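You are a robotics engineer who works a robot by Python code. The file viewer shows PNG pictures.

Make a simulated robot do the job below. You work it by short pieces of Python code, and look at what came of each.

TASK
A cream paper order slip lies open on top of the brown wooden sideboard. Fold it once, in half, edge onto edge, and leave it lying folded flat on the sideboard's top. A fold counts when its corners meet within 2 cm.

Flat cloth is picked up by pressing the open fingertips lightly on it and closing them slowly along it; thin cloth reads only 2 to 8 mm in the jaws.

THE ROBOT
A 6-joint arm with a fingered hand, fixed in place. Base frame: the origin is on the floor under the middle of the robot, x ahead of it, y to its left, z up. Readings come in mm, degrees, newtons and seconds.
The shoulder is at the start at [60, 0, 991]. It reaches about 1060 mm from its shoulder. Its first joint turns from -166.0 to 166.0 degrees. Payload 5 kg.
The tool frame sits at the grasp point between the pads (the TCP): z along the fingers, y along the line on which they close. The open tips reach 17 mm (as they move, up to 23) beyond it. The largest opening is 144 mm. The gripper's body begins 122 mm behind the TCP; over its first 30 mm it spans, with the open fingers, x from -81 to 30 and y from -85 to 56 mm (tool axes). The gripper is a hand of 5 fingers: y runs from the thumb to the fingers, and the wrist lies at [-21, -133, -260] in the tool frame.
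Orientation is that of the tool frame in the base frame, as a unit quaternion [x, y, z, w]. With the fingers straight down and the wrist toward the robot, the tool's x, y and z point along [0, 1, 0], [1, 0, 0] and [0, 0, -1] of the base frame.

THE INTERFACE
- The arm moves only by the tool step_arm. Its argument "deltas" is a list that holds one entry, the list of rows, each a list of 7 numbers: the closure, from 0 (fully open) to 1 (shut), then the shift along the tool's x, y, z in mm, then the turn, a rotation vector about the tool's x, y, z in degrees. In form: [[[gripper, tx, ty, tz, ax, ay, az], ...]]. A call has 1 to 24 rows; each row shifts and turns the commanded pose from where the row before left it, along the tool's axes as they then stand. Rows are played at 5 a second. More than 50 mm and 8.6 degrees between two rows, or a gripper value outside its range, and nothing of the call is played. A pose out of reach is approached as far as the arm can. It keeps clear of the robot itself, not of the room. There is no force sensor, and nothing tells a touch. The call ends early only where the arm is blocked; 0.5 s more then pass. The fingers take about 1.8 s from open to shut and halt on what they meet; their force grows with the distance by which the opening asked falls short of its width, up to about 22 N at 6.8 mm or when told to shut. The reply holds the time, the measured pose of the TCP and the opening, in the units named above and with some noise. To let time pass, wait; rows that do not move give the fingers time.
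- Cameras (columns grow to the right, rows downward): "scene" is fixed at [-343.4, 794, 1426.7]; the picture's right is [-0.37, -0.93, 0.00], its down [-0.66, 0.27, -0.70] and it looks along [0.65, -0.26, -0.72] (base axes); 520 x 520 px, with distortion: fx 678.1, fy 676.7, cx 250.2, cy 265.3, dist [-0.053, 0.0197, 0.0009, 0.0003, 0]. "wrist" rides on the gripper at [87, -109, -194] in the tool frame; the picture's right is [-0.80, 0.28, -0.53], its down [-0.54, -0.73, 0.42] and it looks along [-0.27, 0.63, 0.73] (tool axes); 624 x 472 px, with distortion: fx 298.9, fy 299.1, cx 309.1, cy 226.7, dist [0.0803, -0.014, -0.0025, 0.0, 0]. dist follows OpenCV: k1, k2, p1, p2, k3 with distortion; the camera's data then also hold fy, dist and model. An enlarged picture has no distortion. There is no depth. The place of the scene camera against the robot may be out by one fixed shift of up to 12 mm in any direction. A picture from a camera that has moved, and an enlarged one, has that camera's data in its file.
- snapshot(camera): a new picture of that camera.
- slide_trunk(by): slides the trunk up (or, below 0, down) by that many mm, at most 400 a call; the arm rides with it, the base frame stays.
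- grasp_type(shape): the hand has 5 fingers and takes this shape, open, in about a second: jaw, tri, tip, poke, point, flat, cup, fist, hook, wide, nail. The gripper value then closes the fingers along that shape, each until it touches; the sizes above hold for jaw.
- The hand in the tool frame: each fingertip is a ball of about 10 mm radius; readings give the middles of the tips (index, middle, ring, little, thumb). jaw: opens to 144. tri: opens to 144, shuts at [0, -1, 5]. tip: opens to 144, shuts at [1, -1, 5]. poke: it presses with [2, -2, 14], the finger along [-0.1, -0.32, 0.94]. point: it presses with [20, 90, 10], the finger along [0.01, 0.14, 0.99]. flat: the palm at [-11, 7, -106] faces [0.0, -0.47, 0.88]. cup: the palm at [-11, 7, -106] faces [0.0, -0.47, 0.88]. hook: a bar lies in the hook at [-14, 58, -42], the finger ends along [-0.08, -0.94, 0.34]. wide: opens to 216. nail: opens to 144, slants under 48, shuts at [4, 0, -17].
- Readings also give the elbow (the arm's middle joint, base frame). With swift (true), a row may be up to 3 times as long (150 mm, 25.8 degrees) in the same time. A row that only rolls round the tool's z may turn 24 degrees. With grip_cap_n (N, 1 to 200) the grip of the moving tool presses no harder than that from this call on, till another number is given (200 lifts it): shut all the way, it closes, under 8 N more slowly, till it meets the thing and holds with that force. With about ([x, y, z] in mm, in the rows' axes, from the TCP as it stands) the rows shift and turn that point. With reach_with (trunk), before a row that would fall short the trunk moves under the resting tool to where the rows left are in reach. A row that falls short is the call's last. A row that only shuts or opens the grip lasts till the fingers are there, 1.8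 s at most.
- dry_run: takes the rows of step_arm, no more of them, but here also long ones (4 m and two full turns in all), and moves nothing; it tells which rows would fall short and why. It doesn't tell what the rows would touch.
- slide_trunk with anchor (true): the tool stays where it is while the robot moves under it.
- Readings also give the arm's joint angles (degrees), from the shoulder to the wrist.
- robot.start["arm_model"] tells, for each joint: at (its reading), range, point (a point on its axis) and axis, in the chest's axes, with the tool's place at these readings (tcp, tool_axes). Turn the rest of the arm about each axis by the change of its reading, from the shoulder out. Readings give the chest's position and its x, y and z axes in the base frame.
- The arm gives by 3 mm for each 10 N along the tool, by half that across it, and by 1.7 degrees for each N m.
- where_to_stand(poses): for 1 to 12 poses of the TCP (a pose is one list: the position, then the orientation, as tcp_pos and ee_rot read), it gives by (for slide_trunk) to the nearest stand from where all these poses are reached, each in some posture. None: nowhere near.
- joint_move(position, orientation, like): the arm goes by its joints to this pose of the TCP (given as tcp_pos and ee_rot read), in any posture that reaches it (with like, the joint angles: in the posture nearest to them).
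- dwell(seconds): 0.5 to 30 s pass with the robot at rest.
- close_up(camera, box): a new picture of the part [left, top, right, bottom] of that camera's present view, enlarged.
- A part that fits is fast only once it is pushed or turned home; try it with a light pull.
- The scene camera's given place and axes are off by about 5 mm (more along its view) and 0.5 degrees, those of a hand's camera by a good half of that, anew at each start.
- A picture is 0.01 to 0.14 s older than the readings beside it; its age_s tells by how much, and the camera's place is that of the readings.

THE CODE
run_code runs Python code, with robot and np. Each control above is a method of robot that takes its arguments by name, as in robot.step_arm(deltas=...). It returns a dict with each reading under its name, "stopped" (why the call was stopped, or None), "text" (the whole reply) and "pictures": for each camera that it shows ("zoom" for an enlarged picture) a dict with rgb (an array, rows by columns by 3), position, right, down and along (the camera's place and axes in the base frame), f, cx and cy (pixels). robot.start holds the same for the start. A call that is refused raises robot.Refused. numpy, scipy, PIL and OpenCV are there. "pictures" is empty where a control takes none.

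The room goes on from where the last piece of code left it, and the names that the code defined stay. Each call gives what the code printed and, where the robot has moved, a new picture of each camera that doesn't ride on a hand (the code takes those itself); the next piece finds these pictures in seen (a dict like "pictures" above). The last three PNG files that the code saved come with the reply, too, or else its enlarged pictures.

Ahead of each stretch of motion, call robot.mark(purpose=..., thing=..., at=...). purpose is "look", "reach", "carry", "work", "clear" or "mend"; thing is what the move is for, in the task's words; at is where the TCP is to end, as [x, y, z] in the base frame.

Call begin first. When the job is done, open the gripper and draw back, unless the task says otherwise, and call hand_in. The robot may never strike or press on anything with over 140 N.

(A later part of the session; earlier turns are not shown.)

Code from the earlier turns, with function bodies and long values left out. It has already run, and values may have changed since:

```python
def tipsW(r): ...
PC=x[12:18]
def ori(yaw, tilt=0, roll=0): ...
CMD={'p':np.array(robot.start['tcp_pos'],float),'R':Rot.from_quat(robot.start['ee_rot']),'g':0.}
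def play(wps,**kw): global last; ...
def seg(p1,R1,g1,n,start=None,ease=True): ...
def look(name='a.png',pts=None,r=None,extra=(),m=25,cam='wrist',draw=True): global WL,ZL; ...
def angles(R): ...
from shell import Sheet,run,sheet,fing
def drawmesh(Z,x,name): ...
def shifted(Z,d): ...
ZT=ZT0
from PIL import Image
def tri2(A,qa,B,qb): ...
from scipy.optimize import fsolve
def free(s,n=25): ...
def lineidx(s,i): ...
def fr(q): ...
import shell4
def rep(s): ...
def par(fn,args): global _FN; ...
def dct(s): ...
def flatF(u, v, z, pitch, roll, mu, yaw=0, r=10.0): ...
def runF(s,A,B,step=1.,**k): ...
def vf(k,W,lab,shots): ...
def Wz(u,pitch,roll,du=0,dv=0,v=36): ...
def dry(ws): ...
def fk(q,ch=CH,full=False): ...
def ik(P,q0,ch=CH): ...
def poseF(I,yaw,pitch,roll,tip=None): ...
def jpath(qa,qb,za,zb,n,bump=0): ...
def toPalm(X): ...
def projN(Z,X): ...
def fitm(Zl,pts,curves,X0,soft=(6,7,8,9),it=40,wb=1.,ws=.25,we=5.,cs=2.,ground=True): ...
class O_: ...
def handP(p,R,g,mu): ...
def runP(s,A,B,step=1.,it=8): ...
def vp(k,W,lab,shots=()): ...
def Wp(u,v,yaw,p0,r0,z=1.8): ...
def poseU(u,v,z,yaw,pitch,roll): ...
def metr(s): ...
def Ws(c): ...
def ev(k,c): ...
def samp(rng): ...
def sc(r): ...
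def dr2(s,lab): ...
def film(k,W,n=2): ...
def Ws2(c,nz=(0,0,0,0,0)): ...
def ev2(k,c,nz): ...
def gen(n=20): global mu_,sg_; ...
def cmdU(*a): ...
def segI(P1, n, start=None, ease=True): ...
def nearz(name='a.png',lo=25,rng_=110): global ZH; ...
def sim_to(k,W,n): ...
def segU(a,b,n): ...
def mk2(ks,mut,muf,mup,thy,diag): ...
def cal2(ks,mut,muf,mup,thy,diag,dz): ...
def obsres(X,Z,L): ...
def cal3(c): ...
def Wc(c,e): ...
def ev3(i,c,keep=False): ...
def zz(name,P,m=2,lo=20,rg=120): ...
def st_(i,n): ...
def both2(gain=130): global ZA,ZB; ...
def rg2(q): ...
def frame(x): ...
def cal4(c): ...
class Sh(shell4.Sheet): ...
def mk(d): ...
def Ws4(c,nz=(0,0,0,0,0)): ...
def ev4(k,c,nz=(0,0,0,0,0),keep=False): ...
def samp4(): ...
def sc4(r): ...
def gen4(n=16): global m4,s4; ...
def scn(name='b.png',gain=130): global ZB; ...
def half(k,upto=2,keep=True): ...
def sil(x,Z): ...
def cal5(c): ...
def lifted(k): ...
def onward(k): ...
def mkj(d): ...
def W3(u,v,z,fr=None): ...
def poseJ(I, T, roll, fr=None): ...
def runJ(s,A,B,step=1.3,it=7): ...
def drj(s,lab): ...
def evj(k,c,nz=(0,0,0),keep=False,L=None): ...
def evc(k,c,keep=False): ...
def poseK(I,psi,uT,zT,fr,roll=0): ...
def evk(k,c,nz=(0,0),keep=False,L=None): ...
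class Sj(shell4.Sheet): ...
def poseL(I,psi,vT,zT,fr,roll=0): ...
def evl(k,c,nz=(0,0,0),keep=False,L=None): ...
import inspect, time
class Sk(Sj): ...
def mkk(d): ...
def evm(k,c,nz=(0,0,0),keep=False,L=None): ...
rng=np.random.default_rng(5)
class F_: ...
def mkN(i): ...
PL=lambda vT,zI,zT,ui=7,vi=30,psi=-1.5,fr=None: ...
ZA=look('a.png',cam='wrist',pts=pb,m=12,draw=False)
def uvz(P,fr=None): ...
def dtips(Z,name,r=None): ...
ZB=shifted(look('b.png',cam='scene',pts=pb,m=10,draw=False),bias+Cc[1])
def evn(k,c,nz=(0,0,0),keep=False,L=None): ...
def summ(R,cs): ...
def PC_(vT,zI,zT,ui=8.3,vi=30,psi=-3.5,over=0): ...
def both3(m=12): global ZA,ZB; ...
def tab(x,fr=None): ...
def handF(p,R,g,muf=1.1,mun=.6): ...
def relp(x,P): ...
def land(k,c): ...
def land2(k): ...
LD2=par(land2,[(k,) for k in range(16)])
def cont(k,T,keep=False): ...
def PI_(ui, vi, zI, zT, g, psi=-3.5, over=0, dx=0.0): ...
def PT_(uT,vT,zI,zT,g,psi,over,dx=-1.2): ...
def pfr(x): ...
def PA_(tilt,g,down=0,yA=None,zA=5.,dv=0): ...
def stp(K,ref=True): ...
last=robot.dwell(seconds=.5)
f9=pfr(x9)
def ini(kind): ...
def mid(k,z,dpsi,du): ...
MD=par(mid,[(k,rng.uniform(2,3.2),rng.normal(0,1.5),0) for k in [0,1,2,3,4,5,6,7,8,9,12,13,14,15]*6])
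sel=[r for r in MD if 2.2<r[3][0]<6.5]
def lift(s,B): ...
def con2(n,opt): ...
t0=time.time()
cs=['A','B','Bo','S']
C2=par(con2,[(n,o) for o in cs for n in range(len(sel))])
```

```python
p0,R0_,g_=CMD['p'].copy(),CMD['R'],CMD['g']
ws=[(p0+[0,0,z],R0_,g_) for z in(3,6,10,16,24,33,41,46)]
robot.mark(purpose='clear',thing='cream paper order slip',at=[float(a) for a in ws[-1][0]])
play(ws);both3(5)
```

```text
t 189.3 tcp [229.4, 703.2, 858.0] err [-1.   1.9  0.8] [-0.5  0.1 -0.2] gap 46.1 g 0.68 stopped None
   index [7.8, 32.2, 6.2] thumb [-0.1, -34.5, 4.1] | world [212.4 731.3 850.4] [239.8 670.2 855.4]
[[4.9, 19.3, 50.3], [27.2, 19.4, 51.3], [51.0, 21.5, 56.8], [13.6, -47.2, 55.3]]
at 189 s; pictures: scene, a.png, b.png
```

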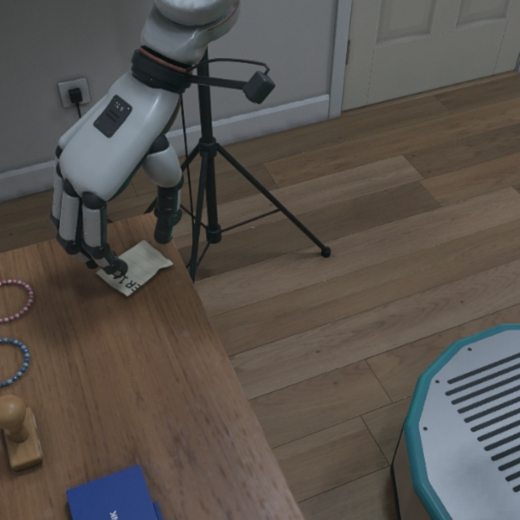

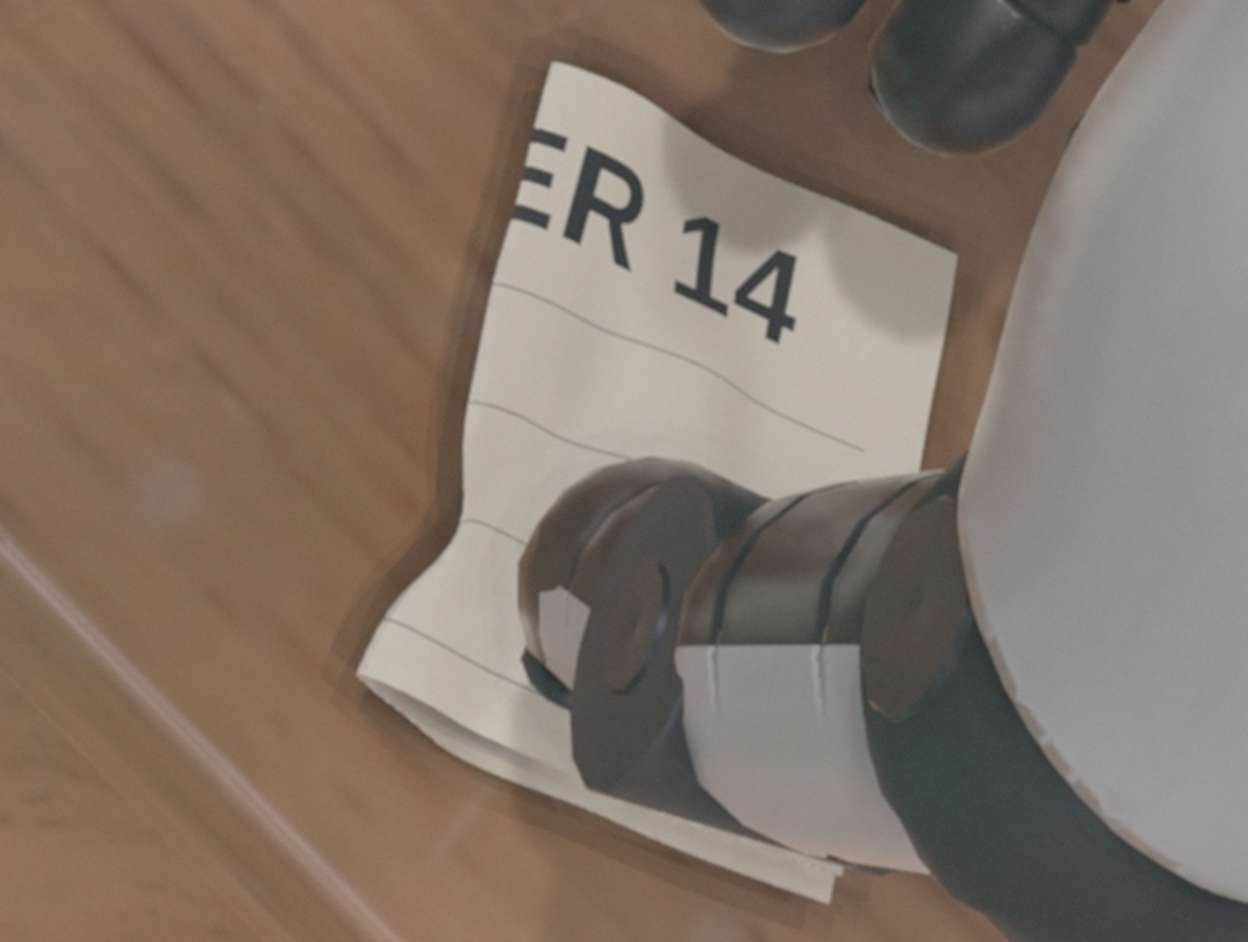

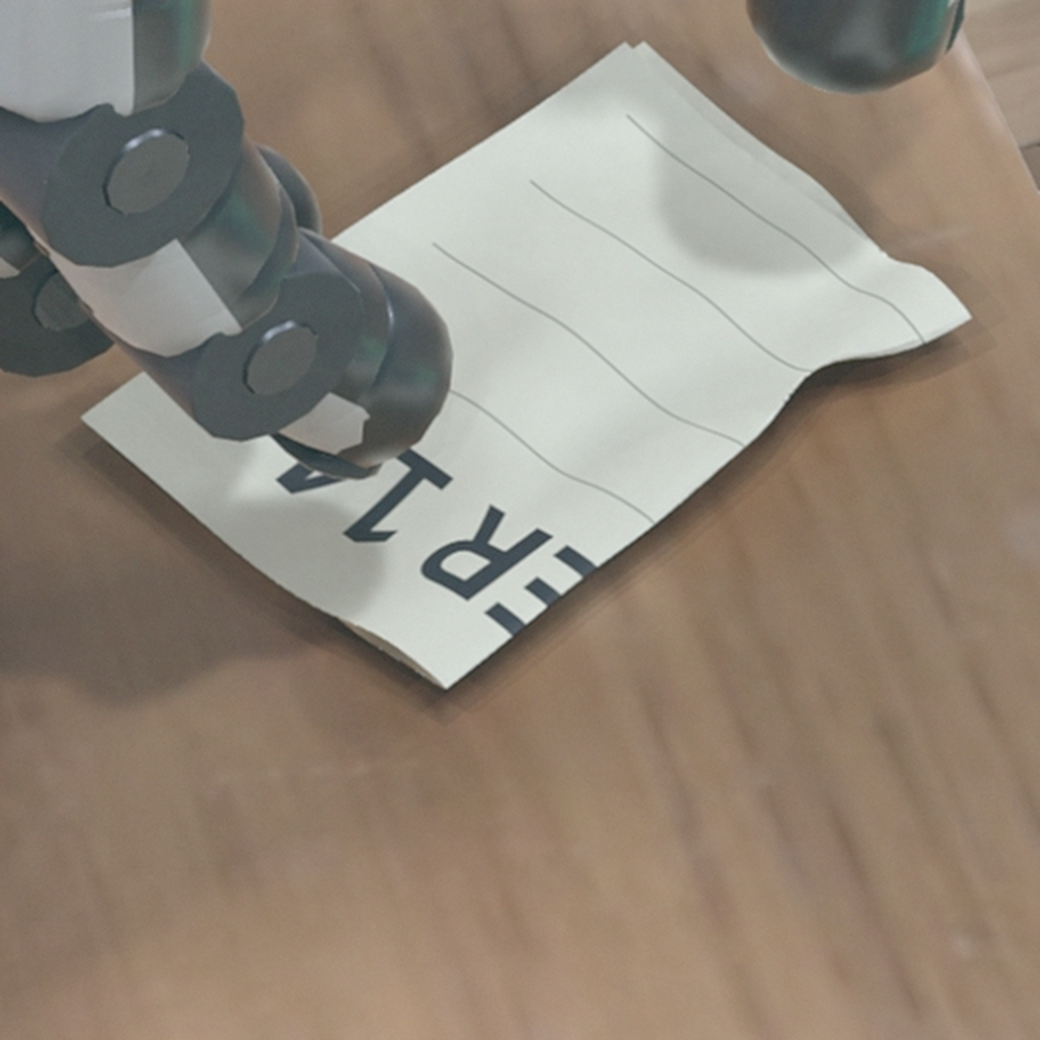

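```python
for n,qa,qb in[('far top corner',(958,255),(81,417)),('far fold end',(553,61),(446,690)),('near fold end',(357,674),(971,318)),('near top corner',(843,874),(626,42)),('near bottom corner',(830,904),(641,41)),('line 9 end',(494,284),(654,523)),('line -4.6',(469,404),(745,444)),('line -18',(463,520),(811,371)),('line -32',(387,618),(923,343))]:
    print(n,tri2(ZA,qa,ZB,qb))
pts=[(0,(830,904),(-63.5,-38.1)),(1,(641,41),(-63.5,-38.1)),(0,(843,874),(63.5,-38.1)),(1,(626,42),(63.5,-38.1)),(0,(958,255),(63.5,38.1)),(1,(81,417),(63.5,38.1)),(0,(553,61),(0,38.1)),(1,(446,690),(0,38.1)),(0,(357,674),(0,-38.1)),(1,(971,318),(0,-38.1)),
(0,(864,451),(56,9.1)),(1,(433,243),(56,-4.6)),(1,(531,181),(56,-18.3)),(1,(627,115),(56,-32))]
cv=[(0,('v',38.1,0,63.5),[(600,74),(650,101),(710,143),(790,182),(880,220)]),(1,('v',38.1,0,63.5),[(150,477),(230,545),(300,598),(360,627),(410,658)]),(1,('v',38.1,-30,0),[(345,625),(400,662)]),
(0,('v',9.1,0,56),[(494,284),(540,297),(600,328),(700,365),(770,408)]),(0,('v',-4.6,0,56),[(469,404),(510,411),(570,440),(630,458)]),(0,('v',-18.3,0,56),[(463,520),(490,525),(522,543)]),(0,('v',-32,0,56),[(387,618),(440,642),(490,672),(528,688)]),
(0,('v',-38.1,0,63.5),[(400,688),(450,718),(510,748),(570,772)]),(0,('v',-38.1,-63.5,0),[(400,712),(440,748),(500,777),(580,805),(660,842),(740,875)]),(0,('s',63.5,-38.1,38.1),[(942,335),(922,465)]),
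(1,('v',9.1,0,56),[(455,392),(510,430),(565,472),(615,495),(654,523)]),(1,('v',-4.6,0,56),[(500,288),(565,325),(620,372),(675,416),(745,444)]),(1,('v',-18.3,0,56),[(600,228),(700,293),(750,338),(790,365),(811,371)]),(1,('v',-32,0,56),[(700,175),(790,235),(850,285),(890,305),(923,343)]),
(1,('v',-38.1,0,63.5),[(890,258),(925,268),(950,295)]),(1,('v',-38.1,-63.5,-16),[(700,93),(770,150),(820,185)]),(1,('s',63.5,-38.1,38.1),[(140,374),(335,240),(450,160),(540,103)]),
(1,('s',0,-10,38.1),[(515,635),(595,570),(654,523),(745,444)]),(1,('s',0,-38,-10),[(780,410),(811,373),(870,356),(923,343)])]
X0=ini(0).reshape(17,11,3);X0[:,:,2]=np.minimum(X0[:,:,2],ZT+7);X0[8,2:4,2]=ZT+10
x10,Cc=fitm([ZA,ZB],pts,cv,X0.reshape(-1,3),it=80)
drawmesh(shifted(ZA,Cc[0]),x10,'a.png');drawmesh(shifted(ZB,Cc[1]),x10,'b.png')
f10=pfr(x10);tab(x10,f10);print(np.degrees(np.arctan2(f10[1][1],f10[1][0])),f10[2],x10.mean(0),x10[:,2].max()-ZT,x10[:,1].min())
print('PC',PC)
```

```text
far top corner (array([257.4, 754.7, 811.1]), np.float64(0.8))
far fold end (array([203.4, 729.2, 813.3]), np.float64(1.3))
near fold end (array([231.1, 663.9, 815.5]), np.float64(1.4))
near top corner (array([285.6, 686.3, 816. ]), np.float64(1.0))
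near bottom corner (array([287.4, 684.2, 813.5]), np.float64(0.6))
line 9 end (array([215.3, 703.4, 815.7]), np.float64(1.2))
line -4.6 (array([221.7, 691.5, 816.4]), np.float64(1.2))
line -18 (array([229.1, 682.2, 816.7]), np.float64(1.4))
line -32 (array([229.7, 669.8, 815.4]), np.float64(1.6))
rms obs 0.49 edge 0.17 cam [[0.6, -1.6, -0.1], [-0.6, 1.6, -0.6]]
u
[[62. 62. 62. 62. 62. 62. 62. 62. 62. 63. 63.]
 [22. 22. 22. 22. 23. 24. 24. 24. 24. 23. 23.]
 [14. 15. 15. 15. 16. 17. 17. 17. 16. 16. 16.]
 [ 8.  9.  8.  7.  9. 10. 10.  9.  9.  8.  8.]
 [ 1.  2.  1.  3.  1.  3.  2.  1.  1.  1.  0.]
 [ 8.  9.  8.  8.  9. 10.  9.  8.  8.  7.  7.]
 [16. 16. 16. 16. 16. 15. 15. 16. 14. 14. 14.]
 [23. 24. 24. 24. 23. 23. 23. 23. 22. 22. 21.]
 [61. 62. 63. 63. 63. 62. 62. 62. 61. 61. 61.]]
v
[[-37. -30. -23. -16.  -8.  -1.   7.  14.  22.  30.  37.]
 [-37. -29. -22. -15.  -7.   0.   8.  15.  23.  30.  38.]
 [-36. -28. -21. -14.  -7.   0.   8.  15.  23.  30.  38.]
 [-34. -27. -21. -14.  -7.  -0.   7.  15.  22.  30.  37.]
 [-35. -28. -21. -14.  -7.   0.   8.  16.  23.  31.  38.]
 [-35. -27. -20. -14.  -6.   1.   9.  16.  23.  31.  38.]
 [-35. -28. -21. -13.  -5.   2.  10.  18.  25.  33.  40.]]
z
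[[ 9.  7.  4.  2.  1.  1.  1.  1.  1.  1.  1.]
 [ 7.  6.  4.  2.  1.  1.  1.  1.  1.  1.  2.]
 [ 8.  5.  5.  4.  6.  7.  6.  6.  6.  5.  5.]
 [ 9. 10.  7.  7. 10. 11. 10. 10.  9.  8.  7.]
 [14. 15. 12. 10. 12. 14. 13. 13. 11. 10.  9.]
 [11. 11. 15. 17. 15. 11. 11. 11. 11. 10.  9.]
 [13. 15. 13. 10. 12. 15. 15. 15. 15. 14. 14.]
 [ 9. 11. 14.  9.  8.  9. 10. 12. 10. 10. 10.]
 [ 9. 11. 13.  9. 10. 11. 11.  9. 10.  7.  7.]
 [ 8.  8. 10.  8.  9. 10.  9.  8.  7.  5.  6.]
 [12.  9.  8.  8.  8.  8.  8.  7.  6.  8.  7.]]
corners 3.5 7.5
112.58403911791859 [219.  695.7   0. ] [248.9 709.1 807.5] 16.55000267683306 664.2149439625165
PC [143.4 706.3 798.9  -0.3 127.3  76.2]
at 189 s; pictures: a.png, b.png
```

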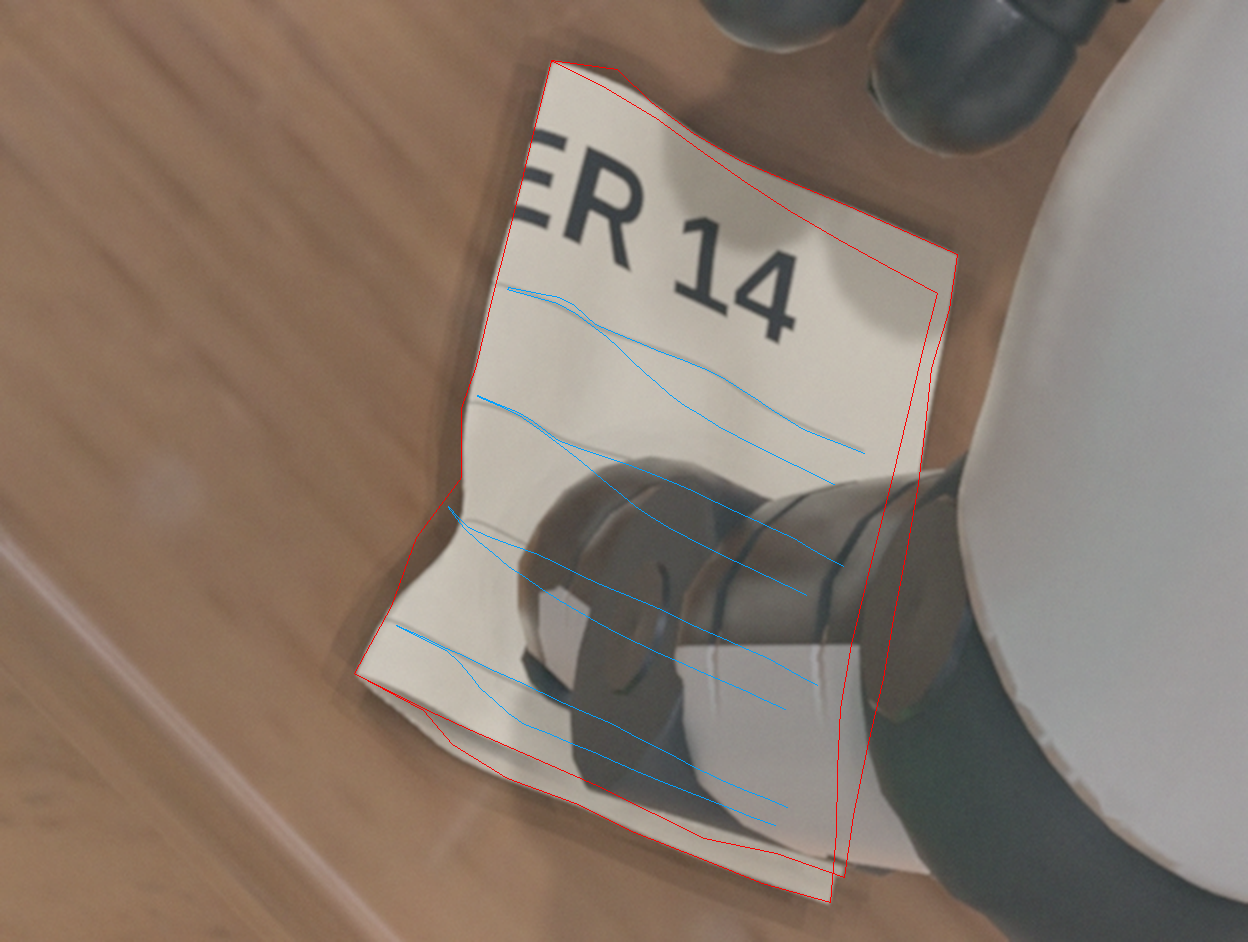

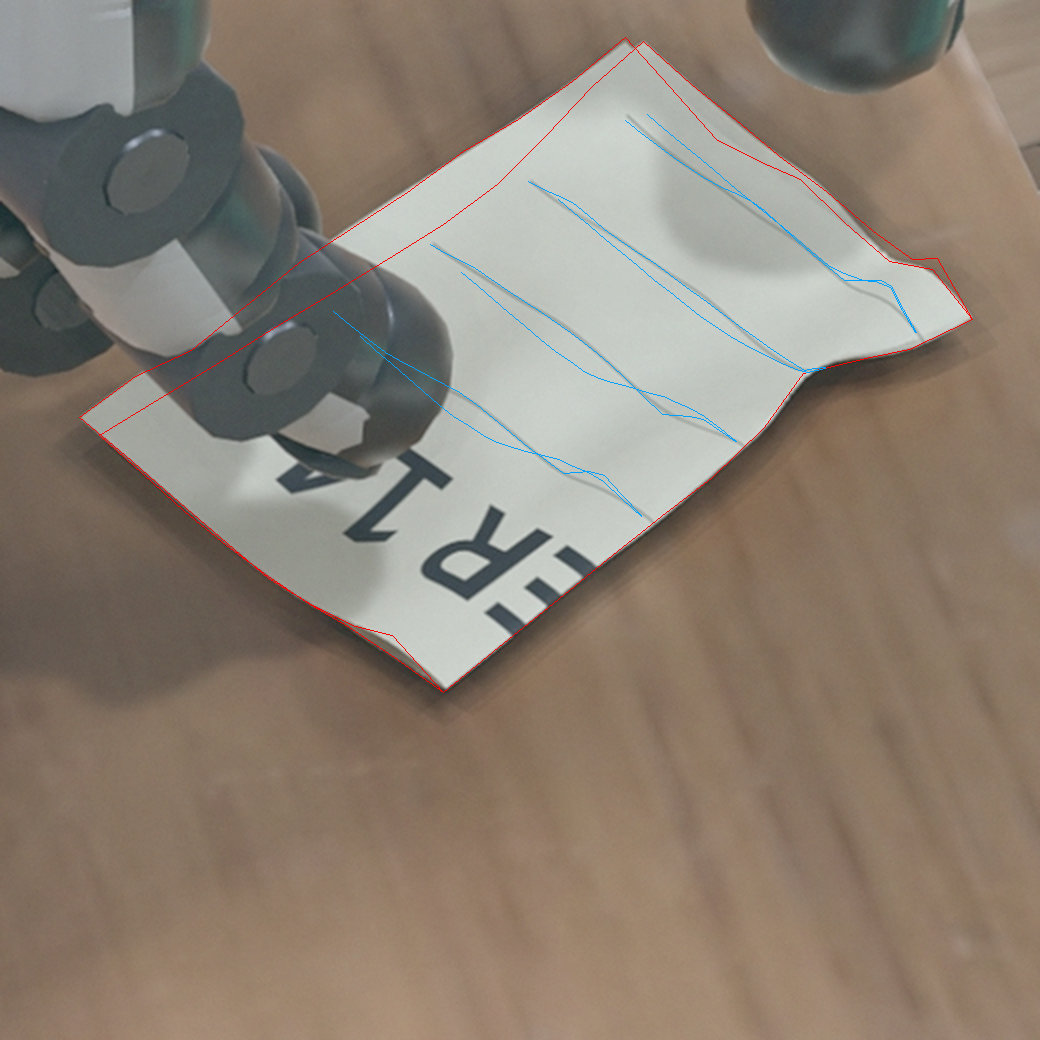

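```python
BS=[r[6] for r in C2 if r[1]=='B'];BS=[BS[i] for i in(0,1,2,3,4,5,6,10)]
f10_=F_();f10_.x=x10
def mkR(i):
    r=np.random.default_rng(300+i);s=shell4.Sheet(thy=r.uniform(27,40),ks=30,mut=r.uniform(.08,.3),soft=r.uniform(.45,.8),diag='alt');s.a0=.9
    # smooth version of the measured shape: both layers bent up about s=+-16, with a kink at v=-19
    X=np.zeros((17,11,3));a=np.radians(r.uniform(36,46))
    for j in range(11):
        v=-38.1+7.62*j;aj=a*(1+.45*np.exp(-((v+19)/7)**2))
        for i in range(17):
            d=abs(i-8)*7.94
            if d>=15.8:u,z=d,.6
            else:u,z=15.88-(15.88-d)*np.cos(aj),.6+(15.88-d)*np.sin(aj)
            if i>8:z+=[0,4.,5.,6.,6.,5.,5.,5.,6.][i-8]
            X[i,j]=W3(u,v,z,f10)-[0,0,ZT]
    s.x=X.reshape(-1,3);s.th0=np.zeros(len(s.H));s.th0[lineidx(s,8)]=2.6;s.th0=s.ang(s.x);s.ue=1e4;s.F=None;s.v=0*s.x
    s.acc=np.abs(s.th0)
    for i,q in((6,1.5),(7,.6),(9,1.5),(10,.8)):s.acc[lineidx(s,i)]=np.maximum(q*r.uniform(.5,1),s.acc[lineidx(s,i)])
    s.muf=r.uniform(.6,1.2);s.mup=.4;ty=s.thy0.copy();s.thy0=ty*9;free(s,6);s.thy0=ty;return dct(s)
BS+=par(mkR,[(i,) for i in range(6)])
print([metr(mkk(d)).tolist() for d in BS])
def rim(n,seq):
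    s=mkk(BS[n]);s.F=None;s.v=0*s.x;s.firm=0;ims=[drj(s,'%d %s'%(n,metr(s)))]
    for ui,vi,ut,vt in seq:
        fr=pfr(s.x+[0,0,ZT]);A=poseJ((ui,vi,18),(ut,vt,18),0,fr);B=poseJ((ui,vi,1.3),(ut,vt,1.6),0,fr);s.F=None
        runJ(s,A,B,1.3);ims.append(drj(s,'%s'%metr(s)));lift(s,B);s.F=None
    ims.append(drj(s,'free %s'%metr(s)))
    return n,seq,0,metr(s),0,rep(s),dct(s),ims
cs=[((4,22,4,-19),),((6,22,6,-19),),((2,22,2,-19),),((5,8,5,-20),),((5,22,5,-19),(5,4,5,-31))]
t0=time.time();RR=par(rim,[(n,c) for c in cs for n in range(len(BS))]);print(time.time()-t0)
for c in cs:
    a=np.array([r[3] for r in RR if r[1]==c]);print(c,a.mean(0).round(1),a[:,3],a[:,1:3].max(1))
sheet([i for r in RR if r[1]==cs[0] and r[0] in(0,1,3,8,9,10) for i in r[7]],'a.png',6)
```

```text
[[1.1, 7.7, 5.1, 9.5], [1.3, 9.1, 5.3, 10.8], [0.6, 2.6, 15.4, 16.3], [1.6, 4.4, 9.5, 10.1], [1.1, 2.8, 11.0, 11.7], [1.6, 2.9, 9.6, 10.3], [1.1, 8.0, 5.2, 9.4], [1.4, 17.5, 4.2, 18.9], [0.1, 2.3, 2.7, 11.2], [0.3, 2.3, 2.6, 12.9], [0.1, 2.3, 2.7, 11.8], [0.1, 2.3, 2.8, 11.3], [0.1, 2.3, 2.8, 12.0], [0.1, 2.3, 2.8, 11.8]]
146.63480305671692
((4, 22, 4, -19),) [0.6 4.9 5.4 9.9] [ 9.5 10.9 10.8 11.2 12.4 11.6  9.9 18.9  7.7  8.2  5.4  5.7  7.9  8.2] [ 8.2  9.4 10.4 10.5 11.3 10.7  8.5 17.8  2.2  2.2  2.3  2.2  2.2  2.3]
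((6, 22, 6, -19),) [0.6 4.8 5.6 9.7] [ 9.6 10.5 10.8 11.8 12.1 12.3  9.9 18.1  7.4  7.6  5.1  4.8  7.5  7.8] [ 7.9  9.2 10.3 11.  11.1 11.4  8.2 17.   2.2  2.2  2.2  2.2  2.2  2.2]
((2, 22, 2, -19),) [ 0.6  5.   5.4 10.1] [ 9.3 11.  11.1 11.  12.8 11.4  9.6 19.1  8.2  8.4  5.9  5.9  8.5  9. ] [ 8.3  9.4 10.7 10.3 11.6 10.5  8.6 17.9  2.2  2.2  2.2  2.1  2.3  2.3]
((5, 8, 5, -20),) [0.5 4.6 5.3 9.3] [ 9.5  9.5 11.8 13.4 10.6 12.8  9.7 13.9  7.2  7.3  4.9  5.1  7.2  7.5] [ 7.8  8.4 11.4 12.3  9.   7.4  8.  12.7  2.8  2.6  2.3  2.3  2.5  2.2]
((5, 22, 5, -19), (5, 4, 5, -31)) [0.5 4.6 5.4 8.6] [ 9.3 10.   9.7 12.  11.5 12.   9.4 14.3  5.9  6.1  4.4  4.1  6.   6.3] [ 8.   8.4  8.8 11.1 10.4 11.   8.1 13.1  2.4  2.4  2.3  2.4  2.5  2.3]
at 189 s; pictures: a.png
```

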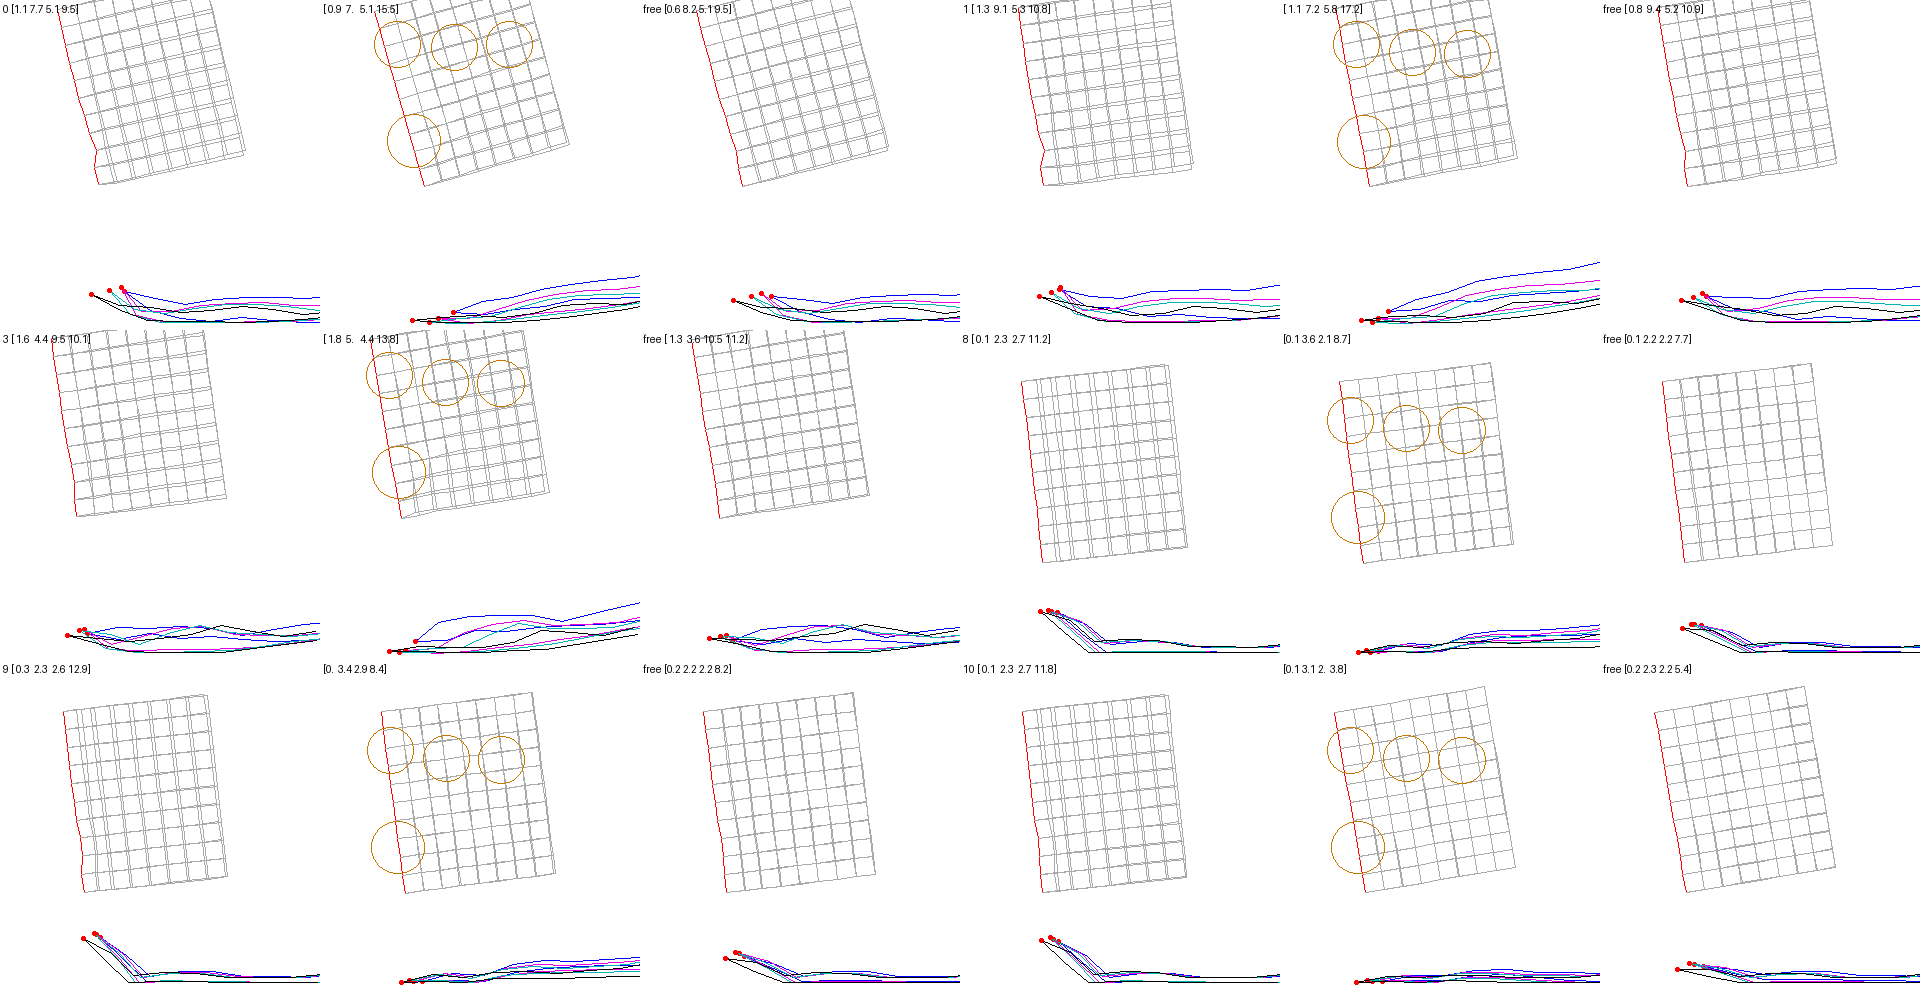

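```python
Pn=[W3(u,v,z,f10) for u,v,z in((-3,-38,8),(-3,-2,8),(18,-38,14),(18,-4,14))]
Zc=zz('b.png',Pn,m=1,lo=20,rg=140)
Zd=look('a.png',cam='wrist',pts=np.array(Pn),m=2,draw=False);im=Zd['rgb'].astype(float);im=np.clip((im-50)/100,0,1)*255;Image.fromarray(im.astype(np.uint8)).resize((1248,942),Image.LANCZOS).save('a.png')
```

```text
at 189 s; pictures: b.png, a.png
```

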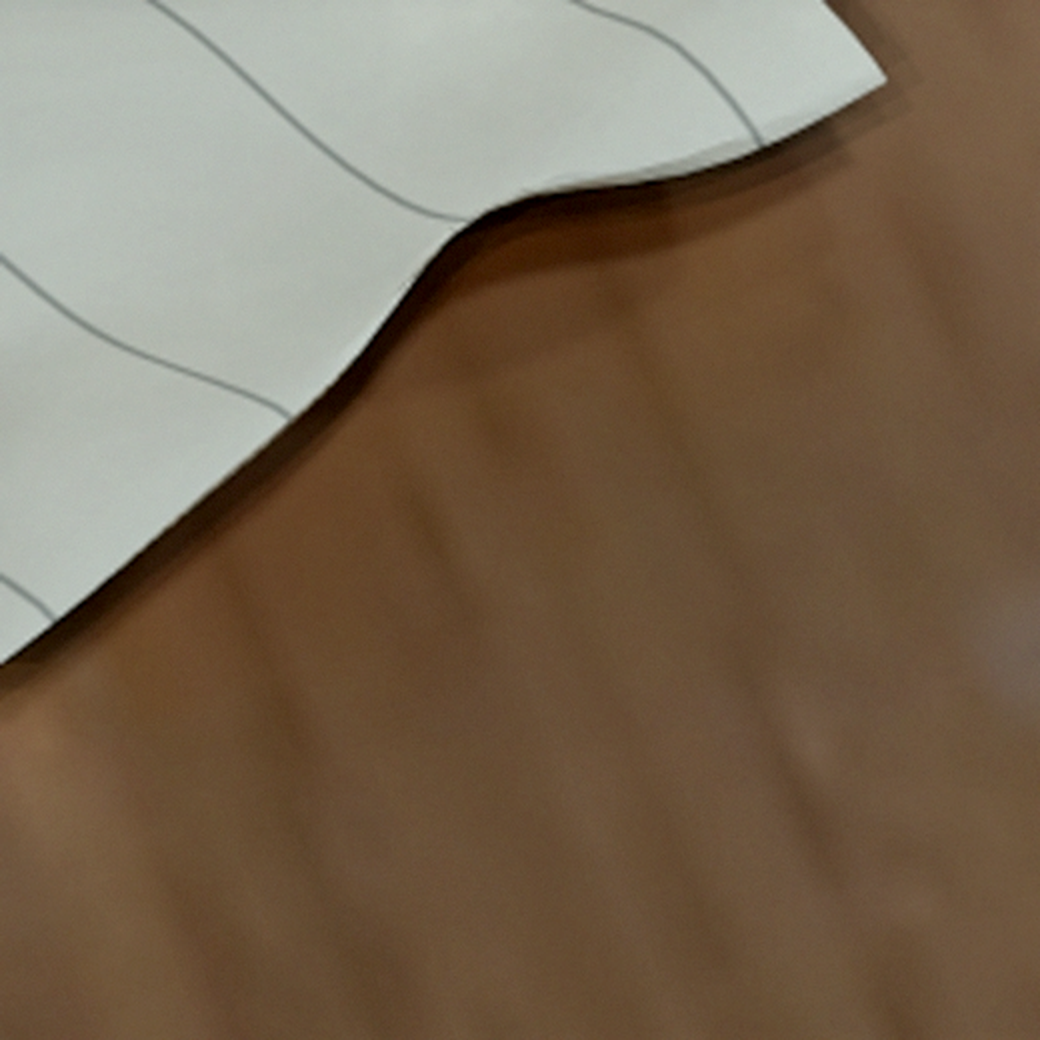

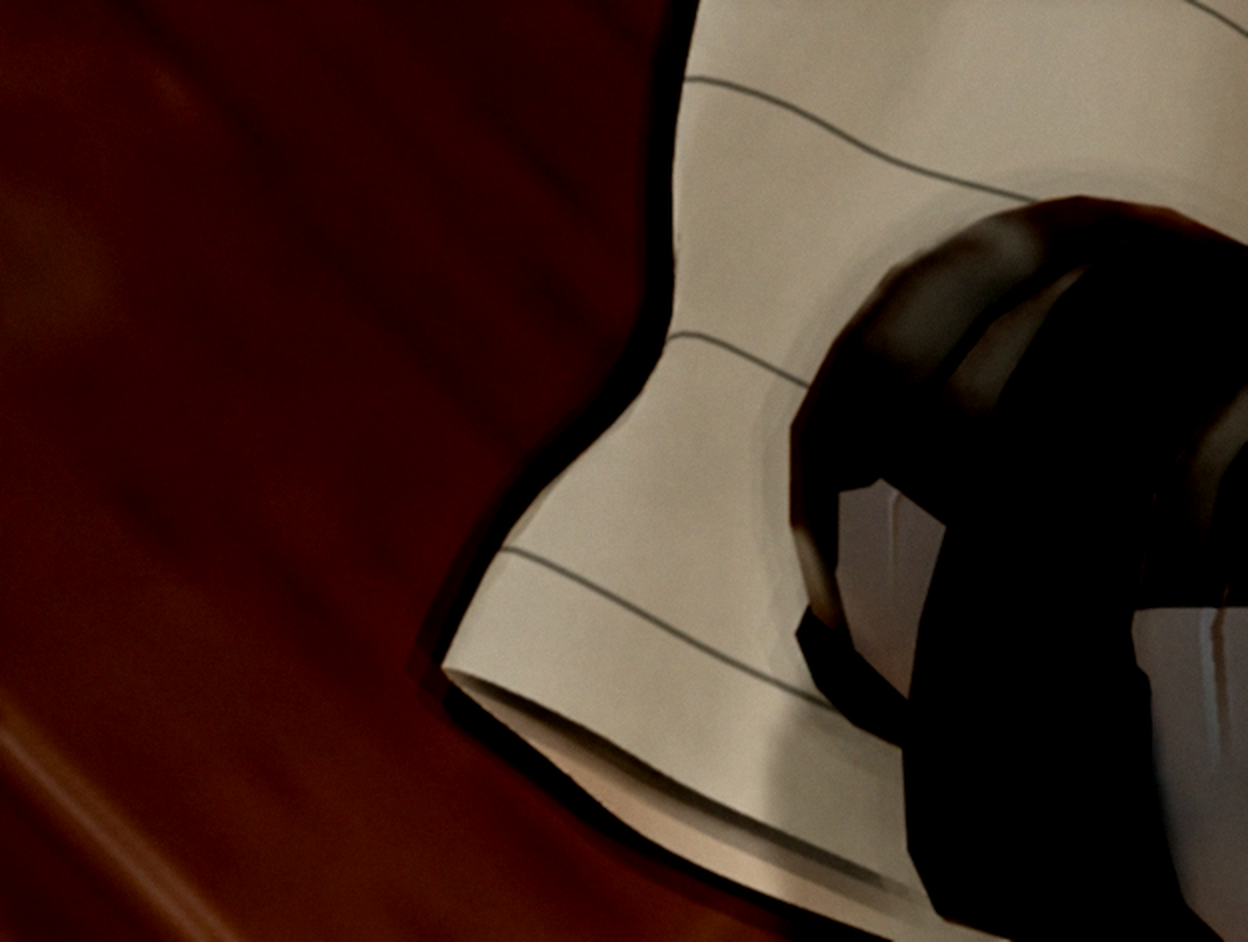

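```python
def PR_(I,T,diff,zI,bj=np.array([-1,2.,.8])):
    Iw=W3(I[0],I[1],zI,f10);Tw=W3(T[0],T[1],zI+diff,f10)
    it=lambda g:np.array([7.8,81.3-72*g,5.8]);tt=lambda g:np.array([0,-83.4+72*g,4.])
    q=fsolve(lambda q:ori(q[0],q[1],0).apply(it(q[2])-tt(q[2]))-(Iw-Tw),[101,2,.9]);R=ori(q[0],q[1]+.4,0)
    return Tw-R.apply(tt(q[2]))-bj,R,float(q[2])
U1=PR_((7,14),(8,-21),3.2,33);U2=PR_((6,14),(7,-21),3.2,11.8);U3=PR_((6,14),(7,-21),3.2,8.8)
gq=U2[2];print(np.round(angles(U2[1]),1),gq)
ws=seg(U1[0],U2[1],gq,5,ease=False);ws+=seg(U2[0],U2[1],gq,7,start=ws[-1],ease=False);ws+=seg(U3[0],U2[1],gq,2,start=ws[-1],ease=False)
dry(ws)
robot.mark(purpose='work',thing='cream paper order slip',at=[float(a) for a in ws[-1][0]])
play(ws);both3(5);print(uvz(tipsW(last),f10).tolist())
```

```text
[101.3   2.7  -0. ] 0.9059942897080681
every row is in reach
fingertips at the last pose, as now bent (base frame): [[216.0, 727.0, 809.0], [238.0, 732.0, 810.0], [262.0, 737.0, 815.0], [282.0, 745.0, 831.0], [237.0, 664.0, 813.0]]
t 192.6 tcp [229.7, 698.1, 817.9] err [-1.2  3.1  3.5] [-0.2  0.1 -0.1] gap 13.7 g 0.906 stopped None
   index [7.8, 15.2, 5.3] thumb [-0.2, -18.0, 3.3] | world [219.1 711.2 812. ] [233.5 680.4 815.4]
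[[5.5, -1.9, 11.9], [29.4, -3.1, 12.5], [52.8, -2.9, 16.0], [10.4, -35.6, 15.3]]
[[6.0, 14.3, 11.9], [29.7, 10.7, 12.5], [53.0, 8.4, 16.0], [75.1, 6.9, 34.0], [7.5, -19.7, 15.3]]
at 193 s; pictures: scene, a.png, b.png
```

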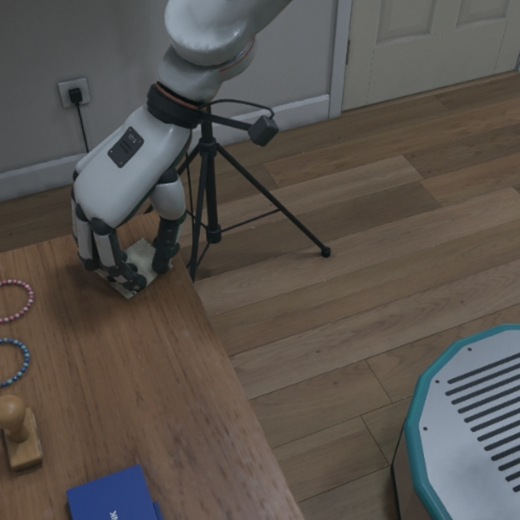

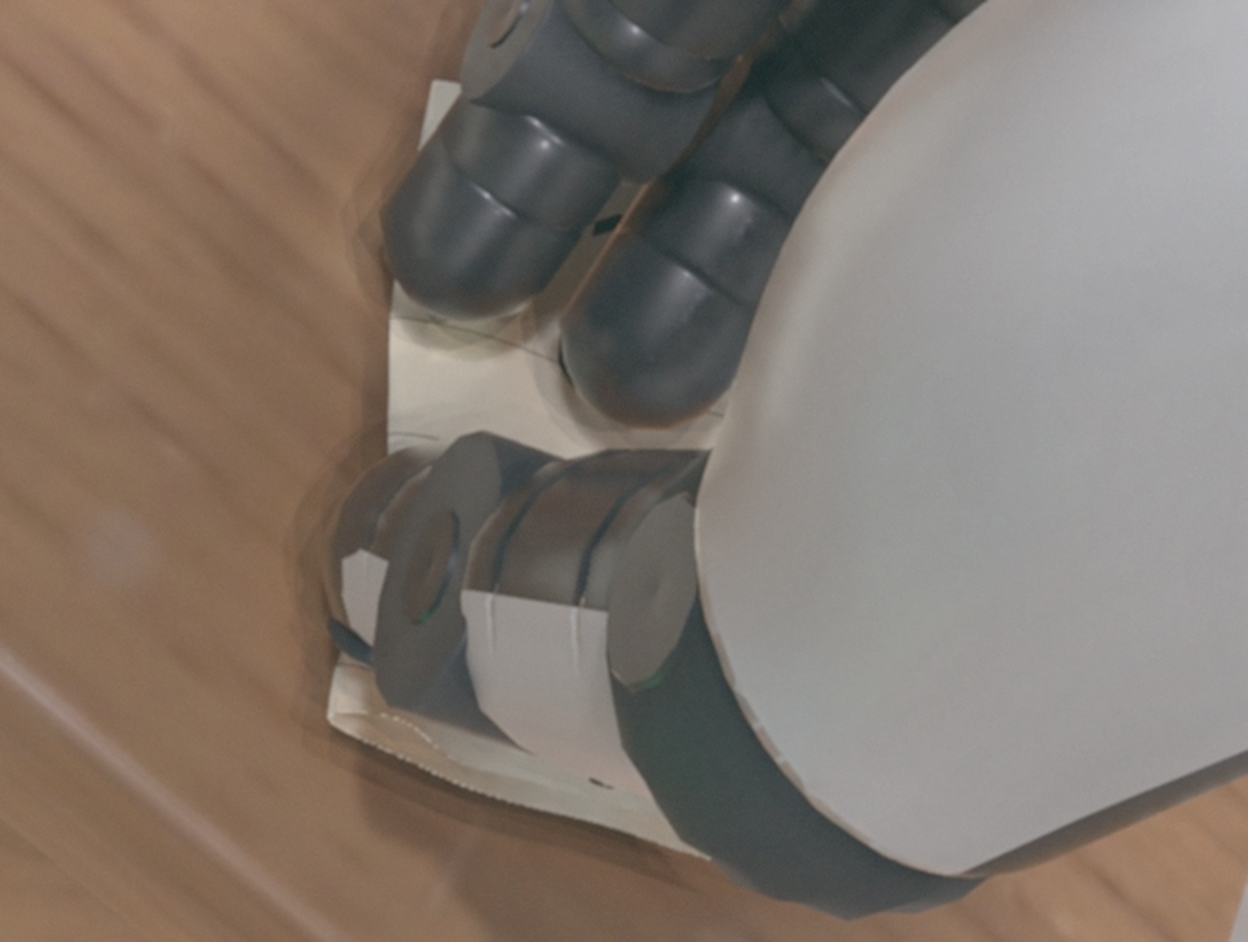

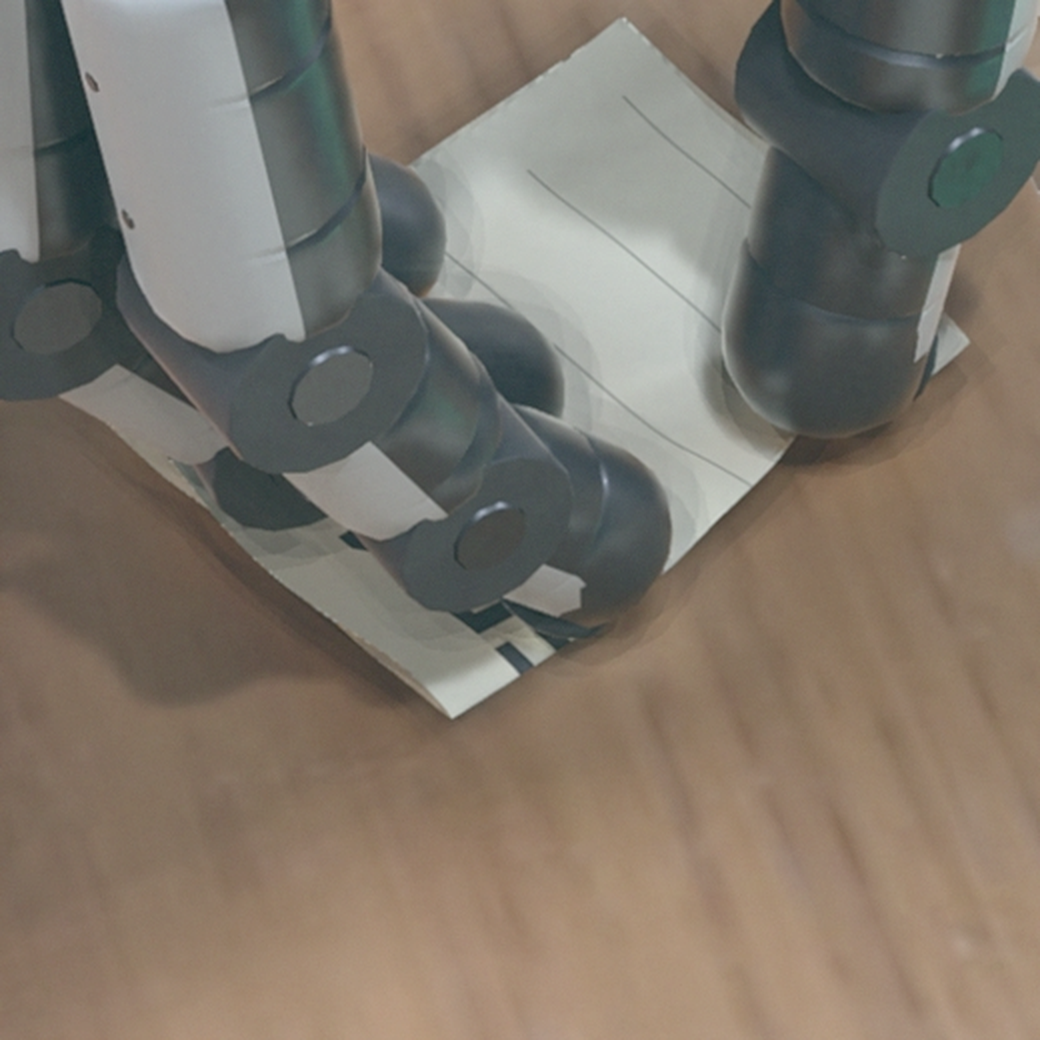

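```python
p0,R0_,g_=CMD['p'].copy(),CMD['R'],CMD['g']
ws=[(p0+[0,0,z],R0_,g_) for z in(3,7,12,19,27)]
ws+=[(p0+np.array([dx,dy,z]),R0_,g) for dx,dy,z,g in((2,0,35,.8),(6,0,43,.69),(11,0,50,.58),(16,0,55,.47),(19,0,58,.36),(20,0,59,.3))]
robot.mark(purpose='clear',thing='cream paper order slip',at=[float(a) for a in ws[-1][0]])
play(ws);both3(5)
```

```text
t 195.3 tcp [249.0, 696.6, 876.0] err [-1.9  1.6  2.6] [-0.2  0.4 -0. ] gap 71.8 g 0.3 stopped None
   index [8.8, 49.2, 5.6] thumb [-0.1, -49.7, 4.5] | world [230.7 742.8 868.3] [258.9 647.7 873.7]
[[25.7, 25.0, 68.2], [50.1, 22.6, 67.6], [73.3, 19.2, 72.8], [25.4, -74.1, 73.6]]
at 195 s; pictures: scene, a.png, b.png
```

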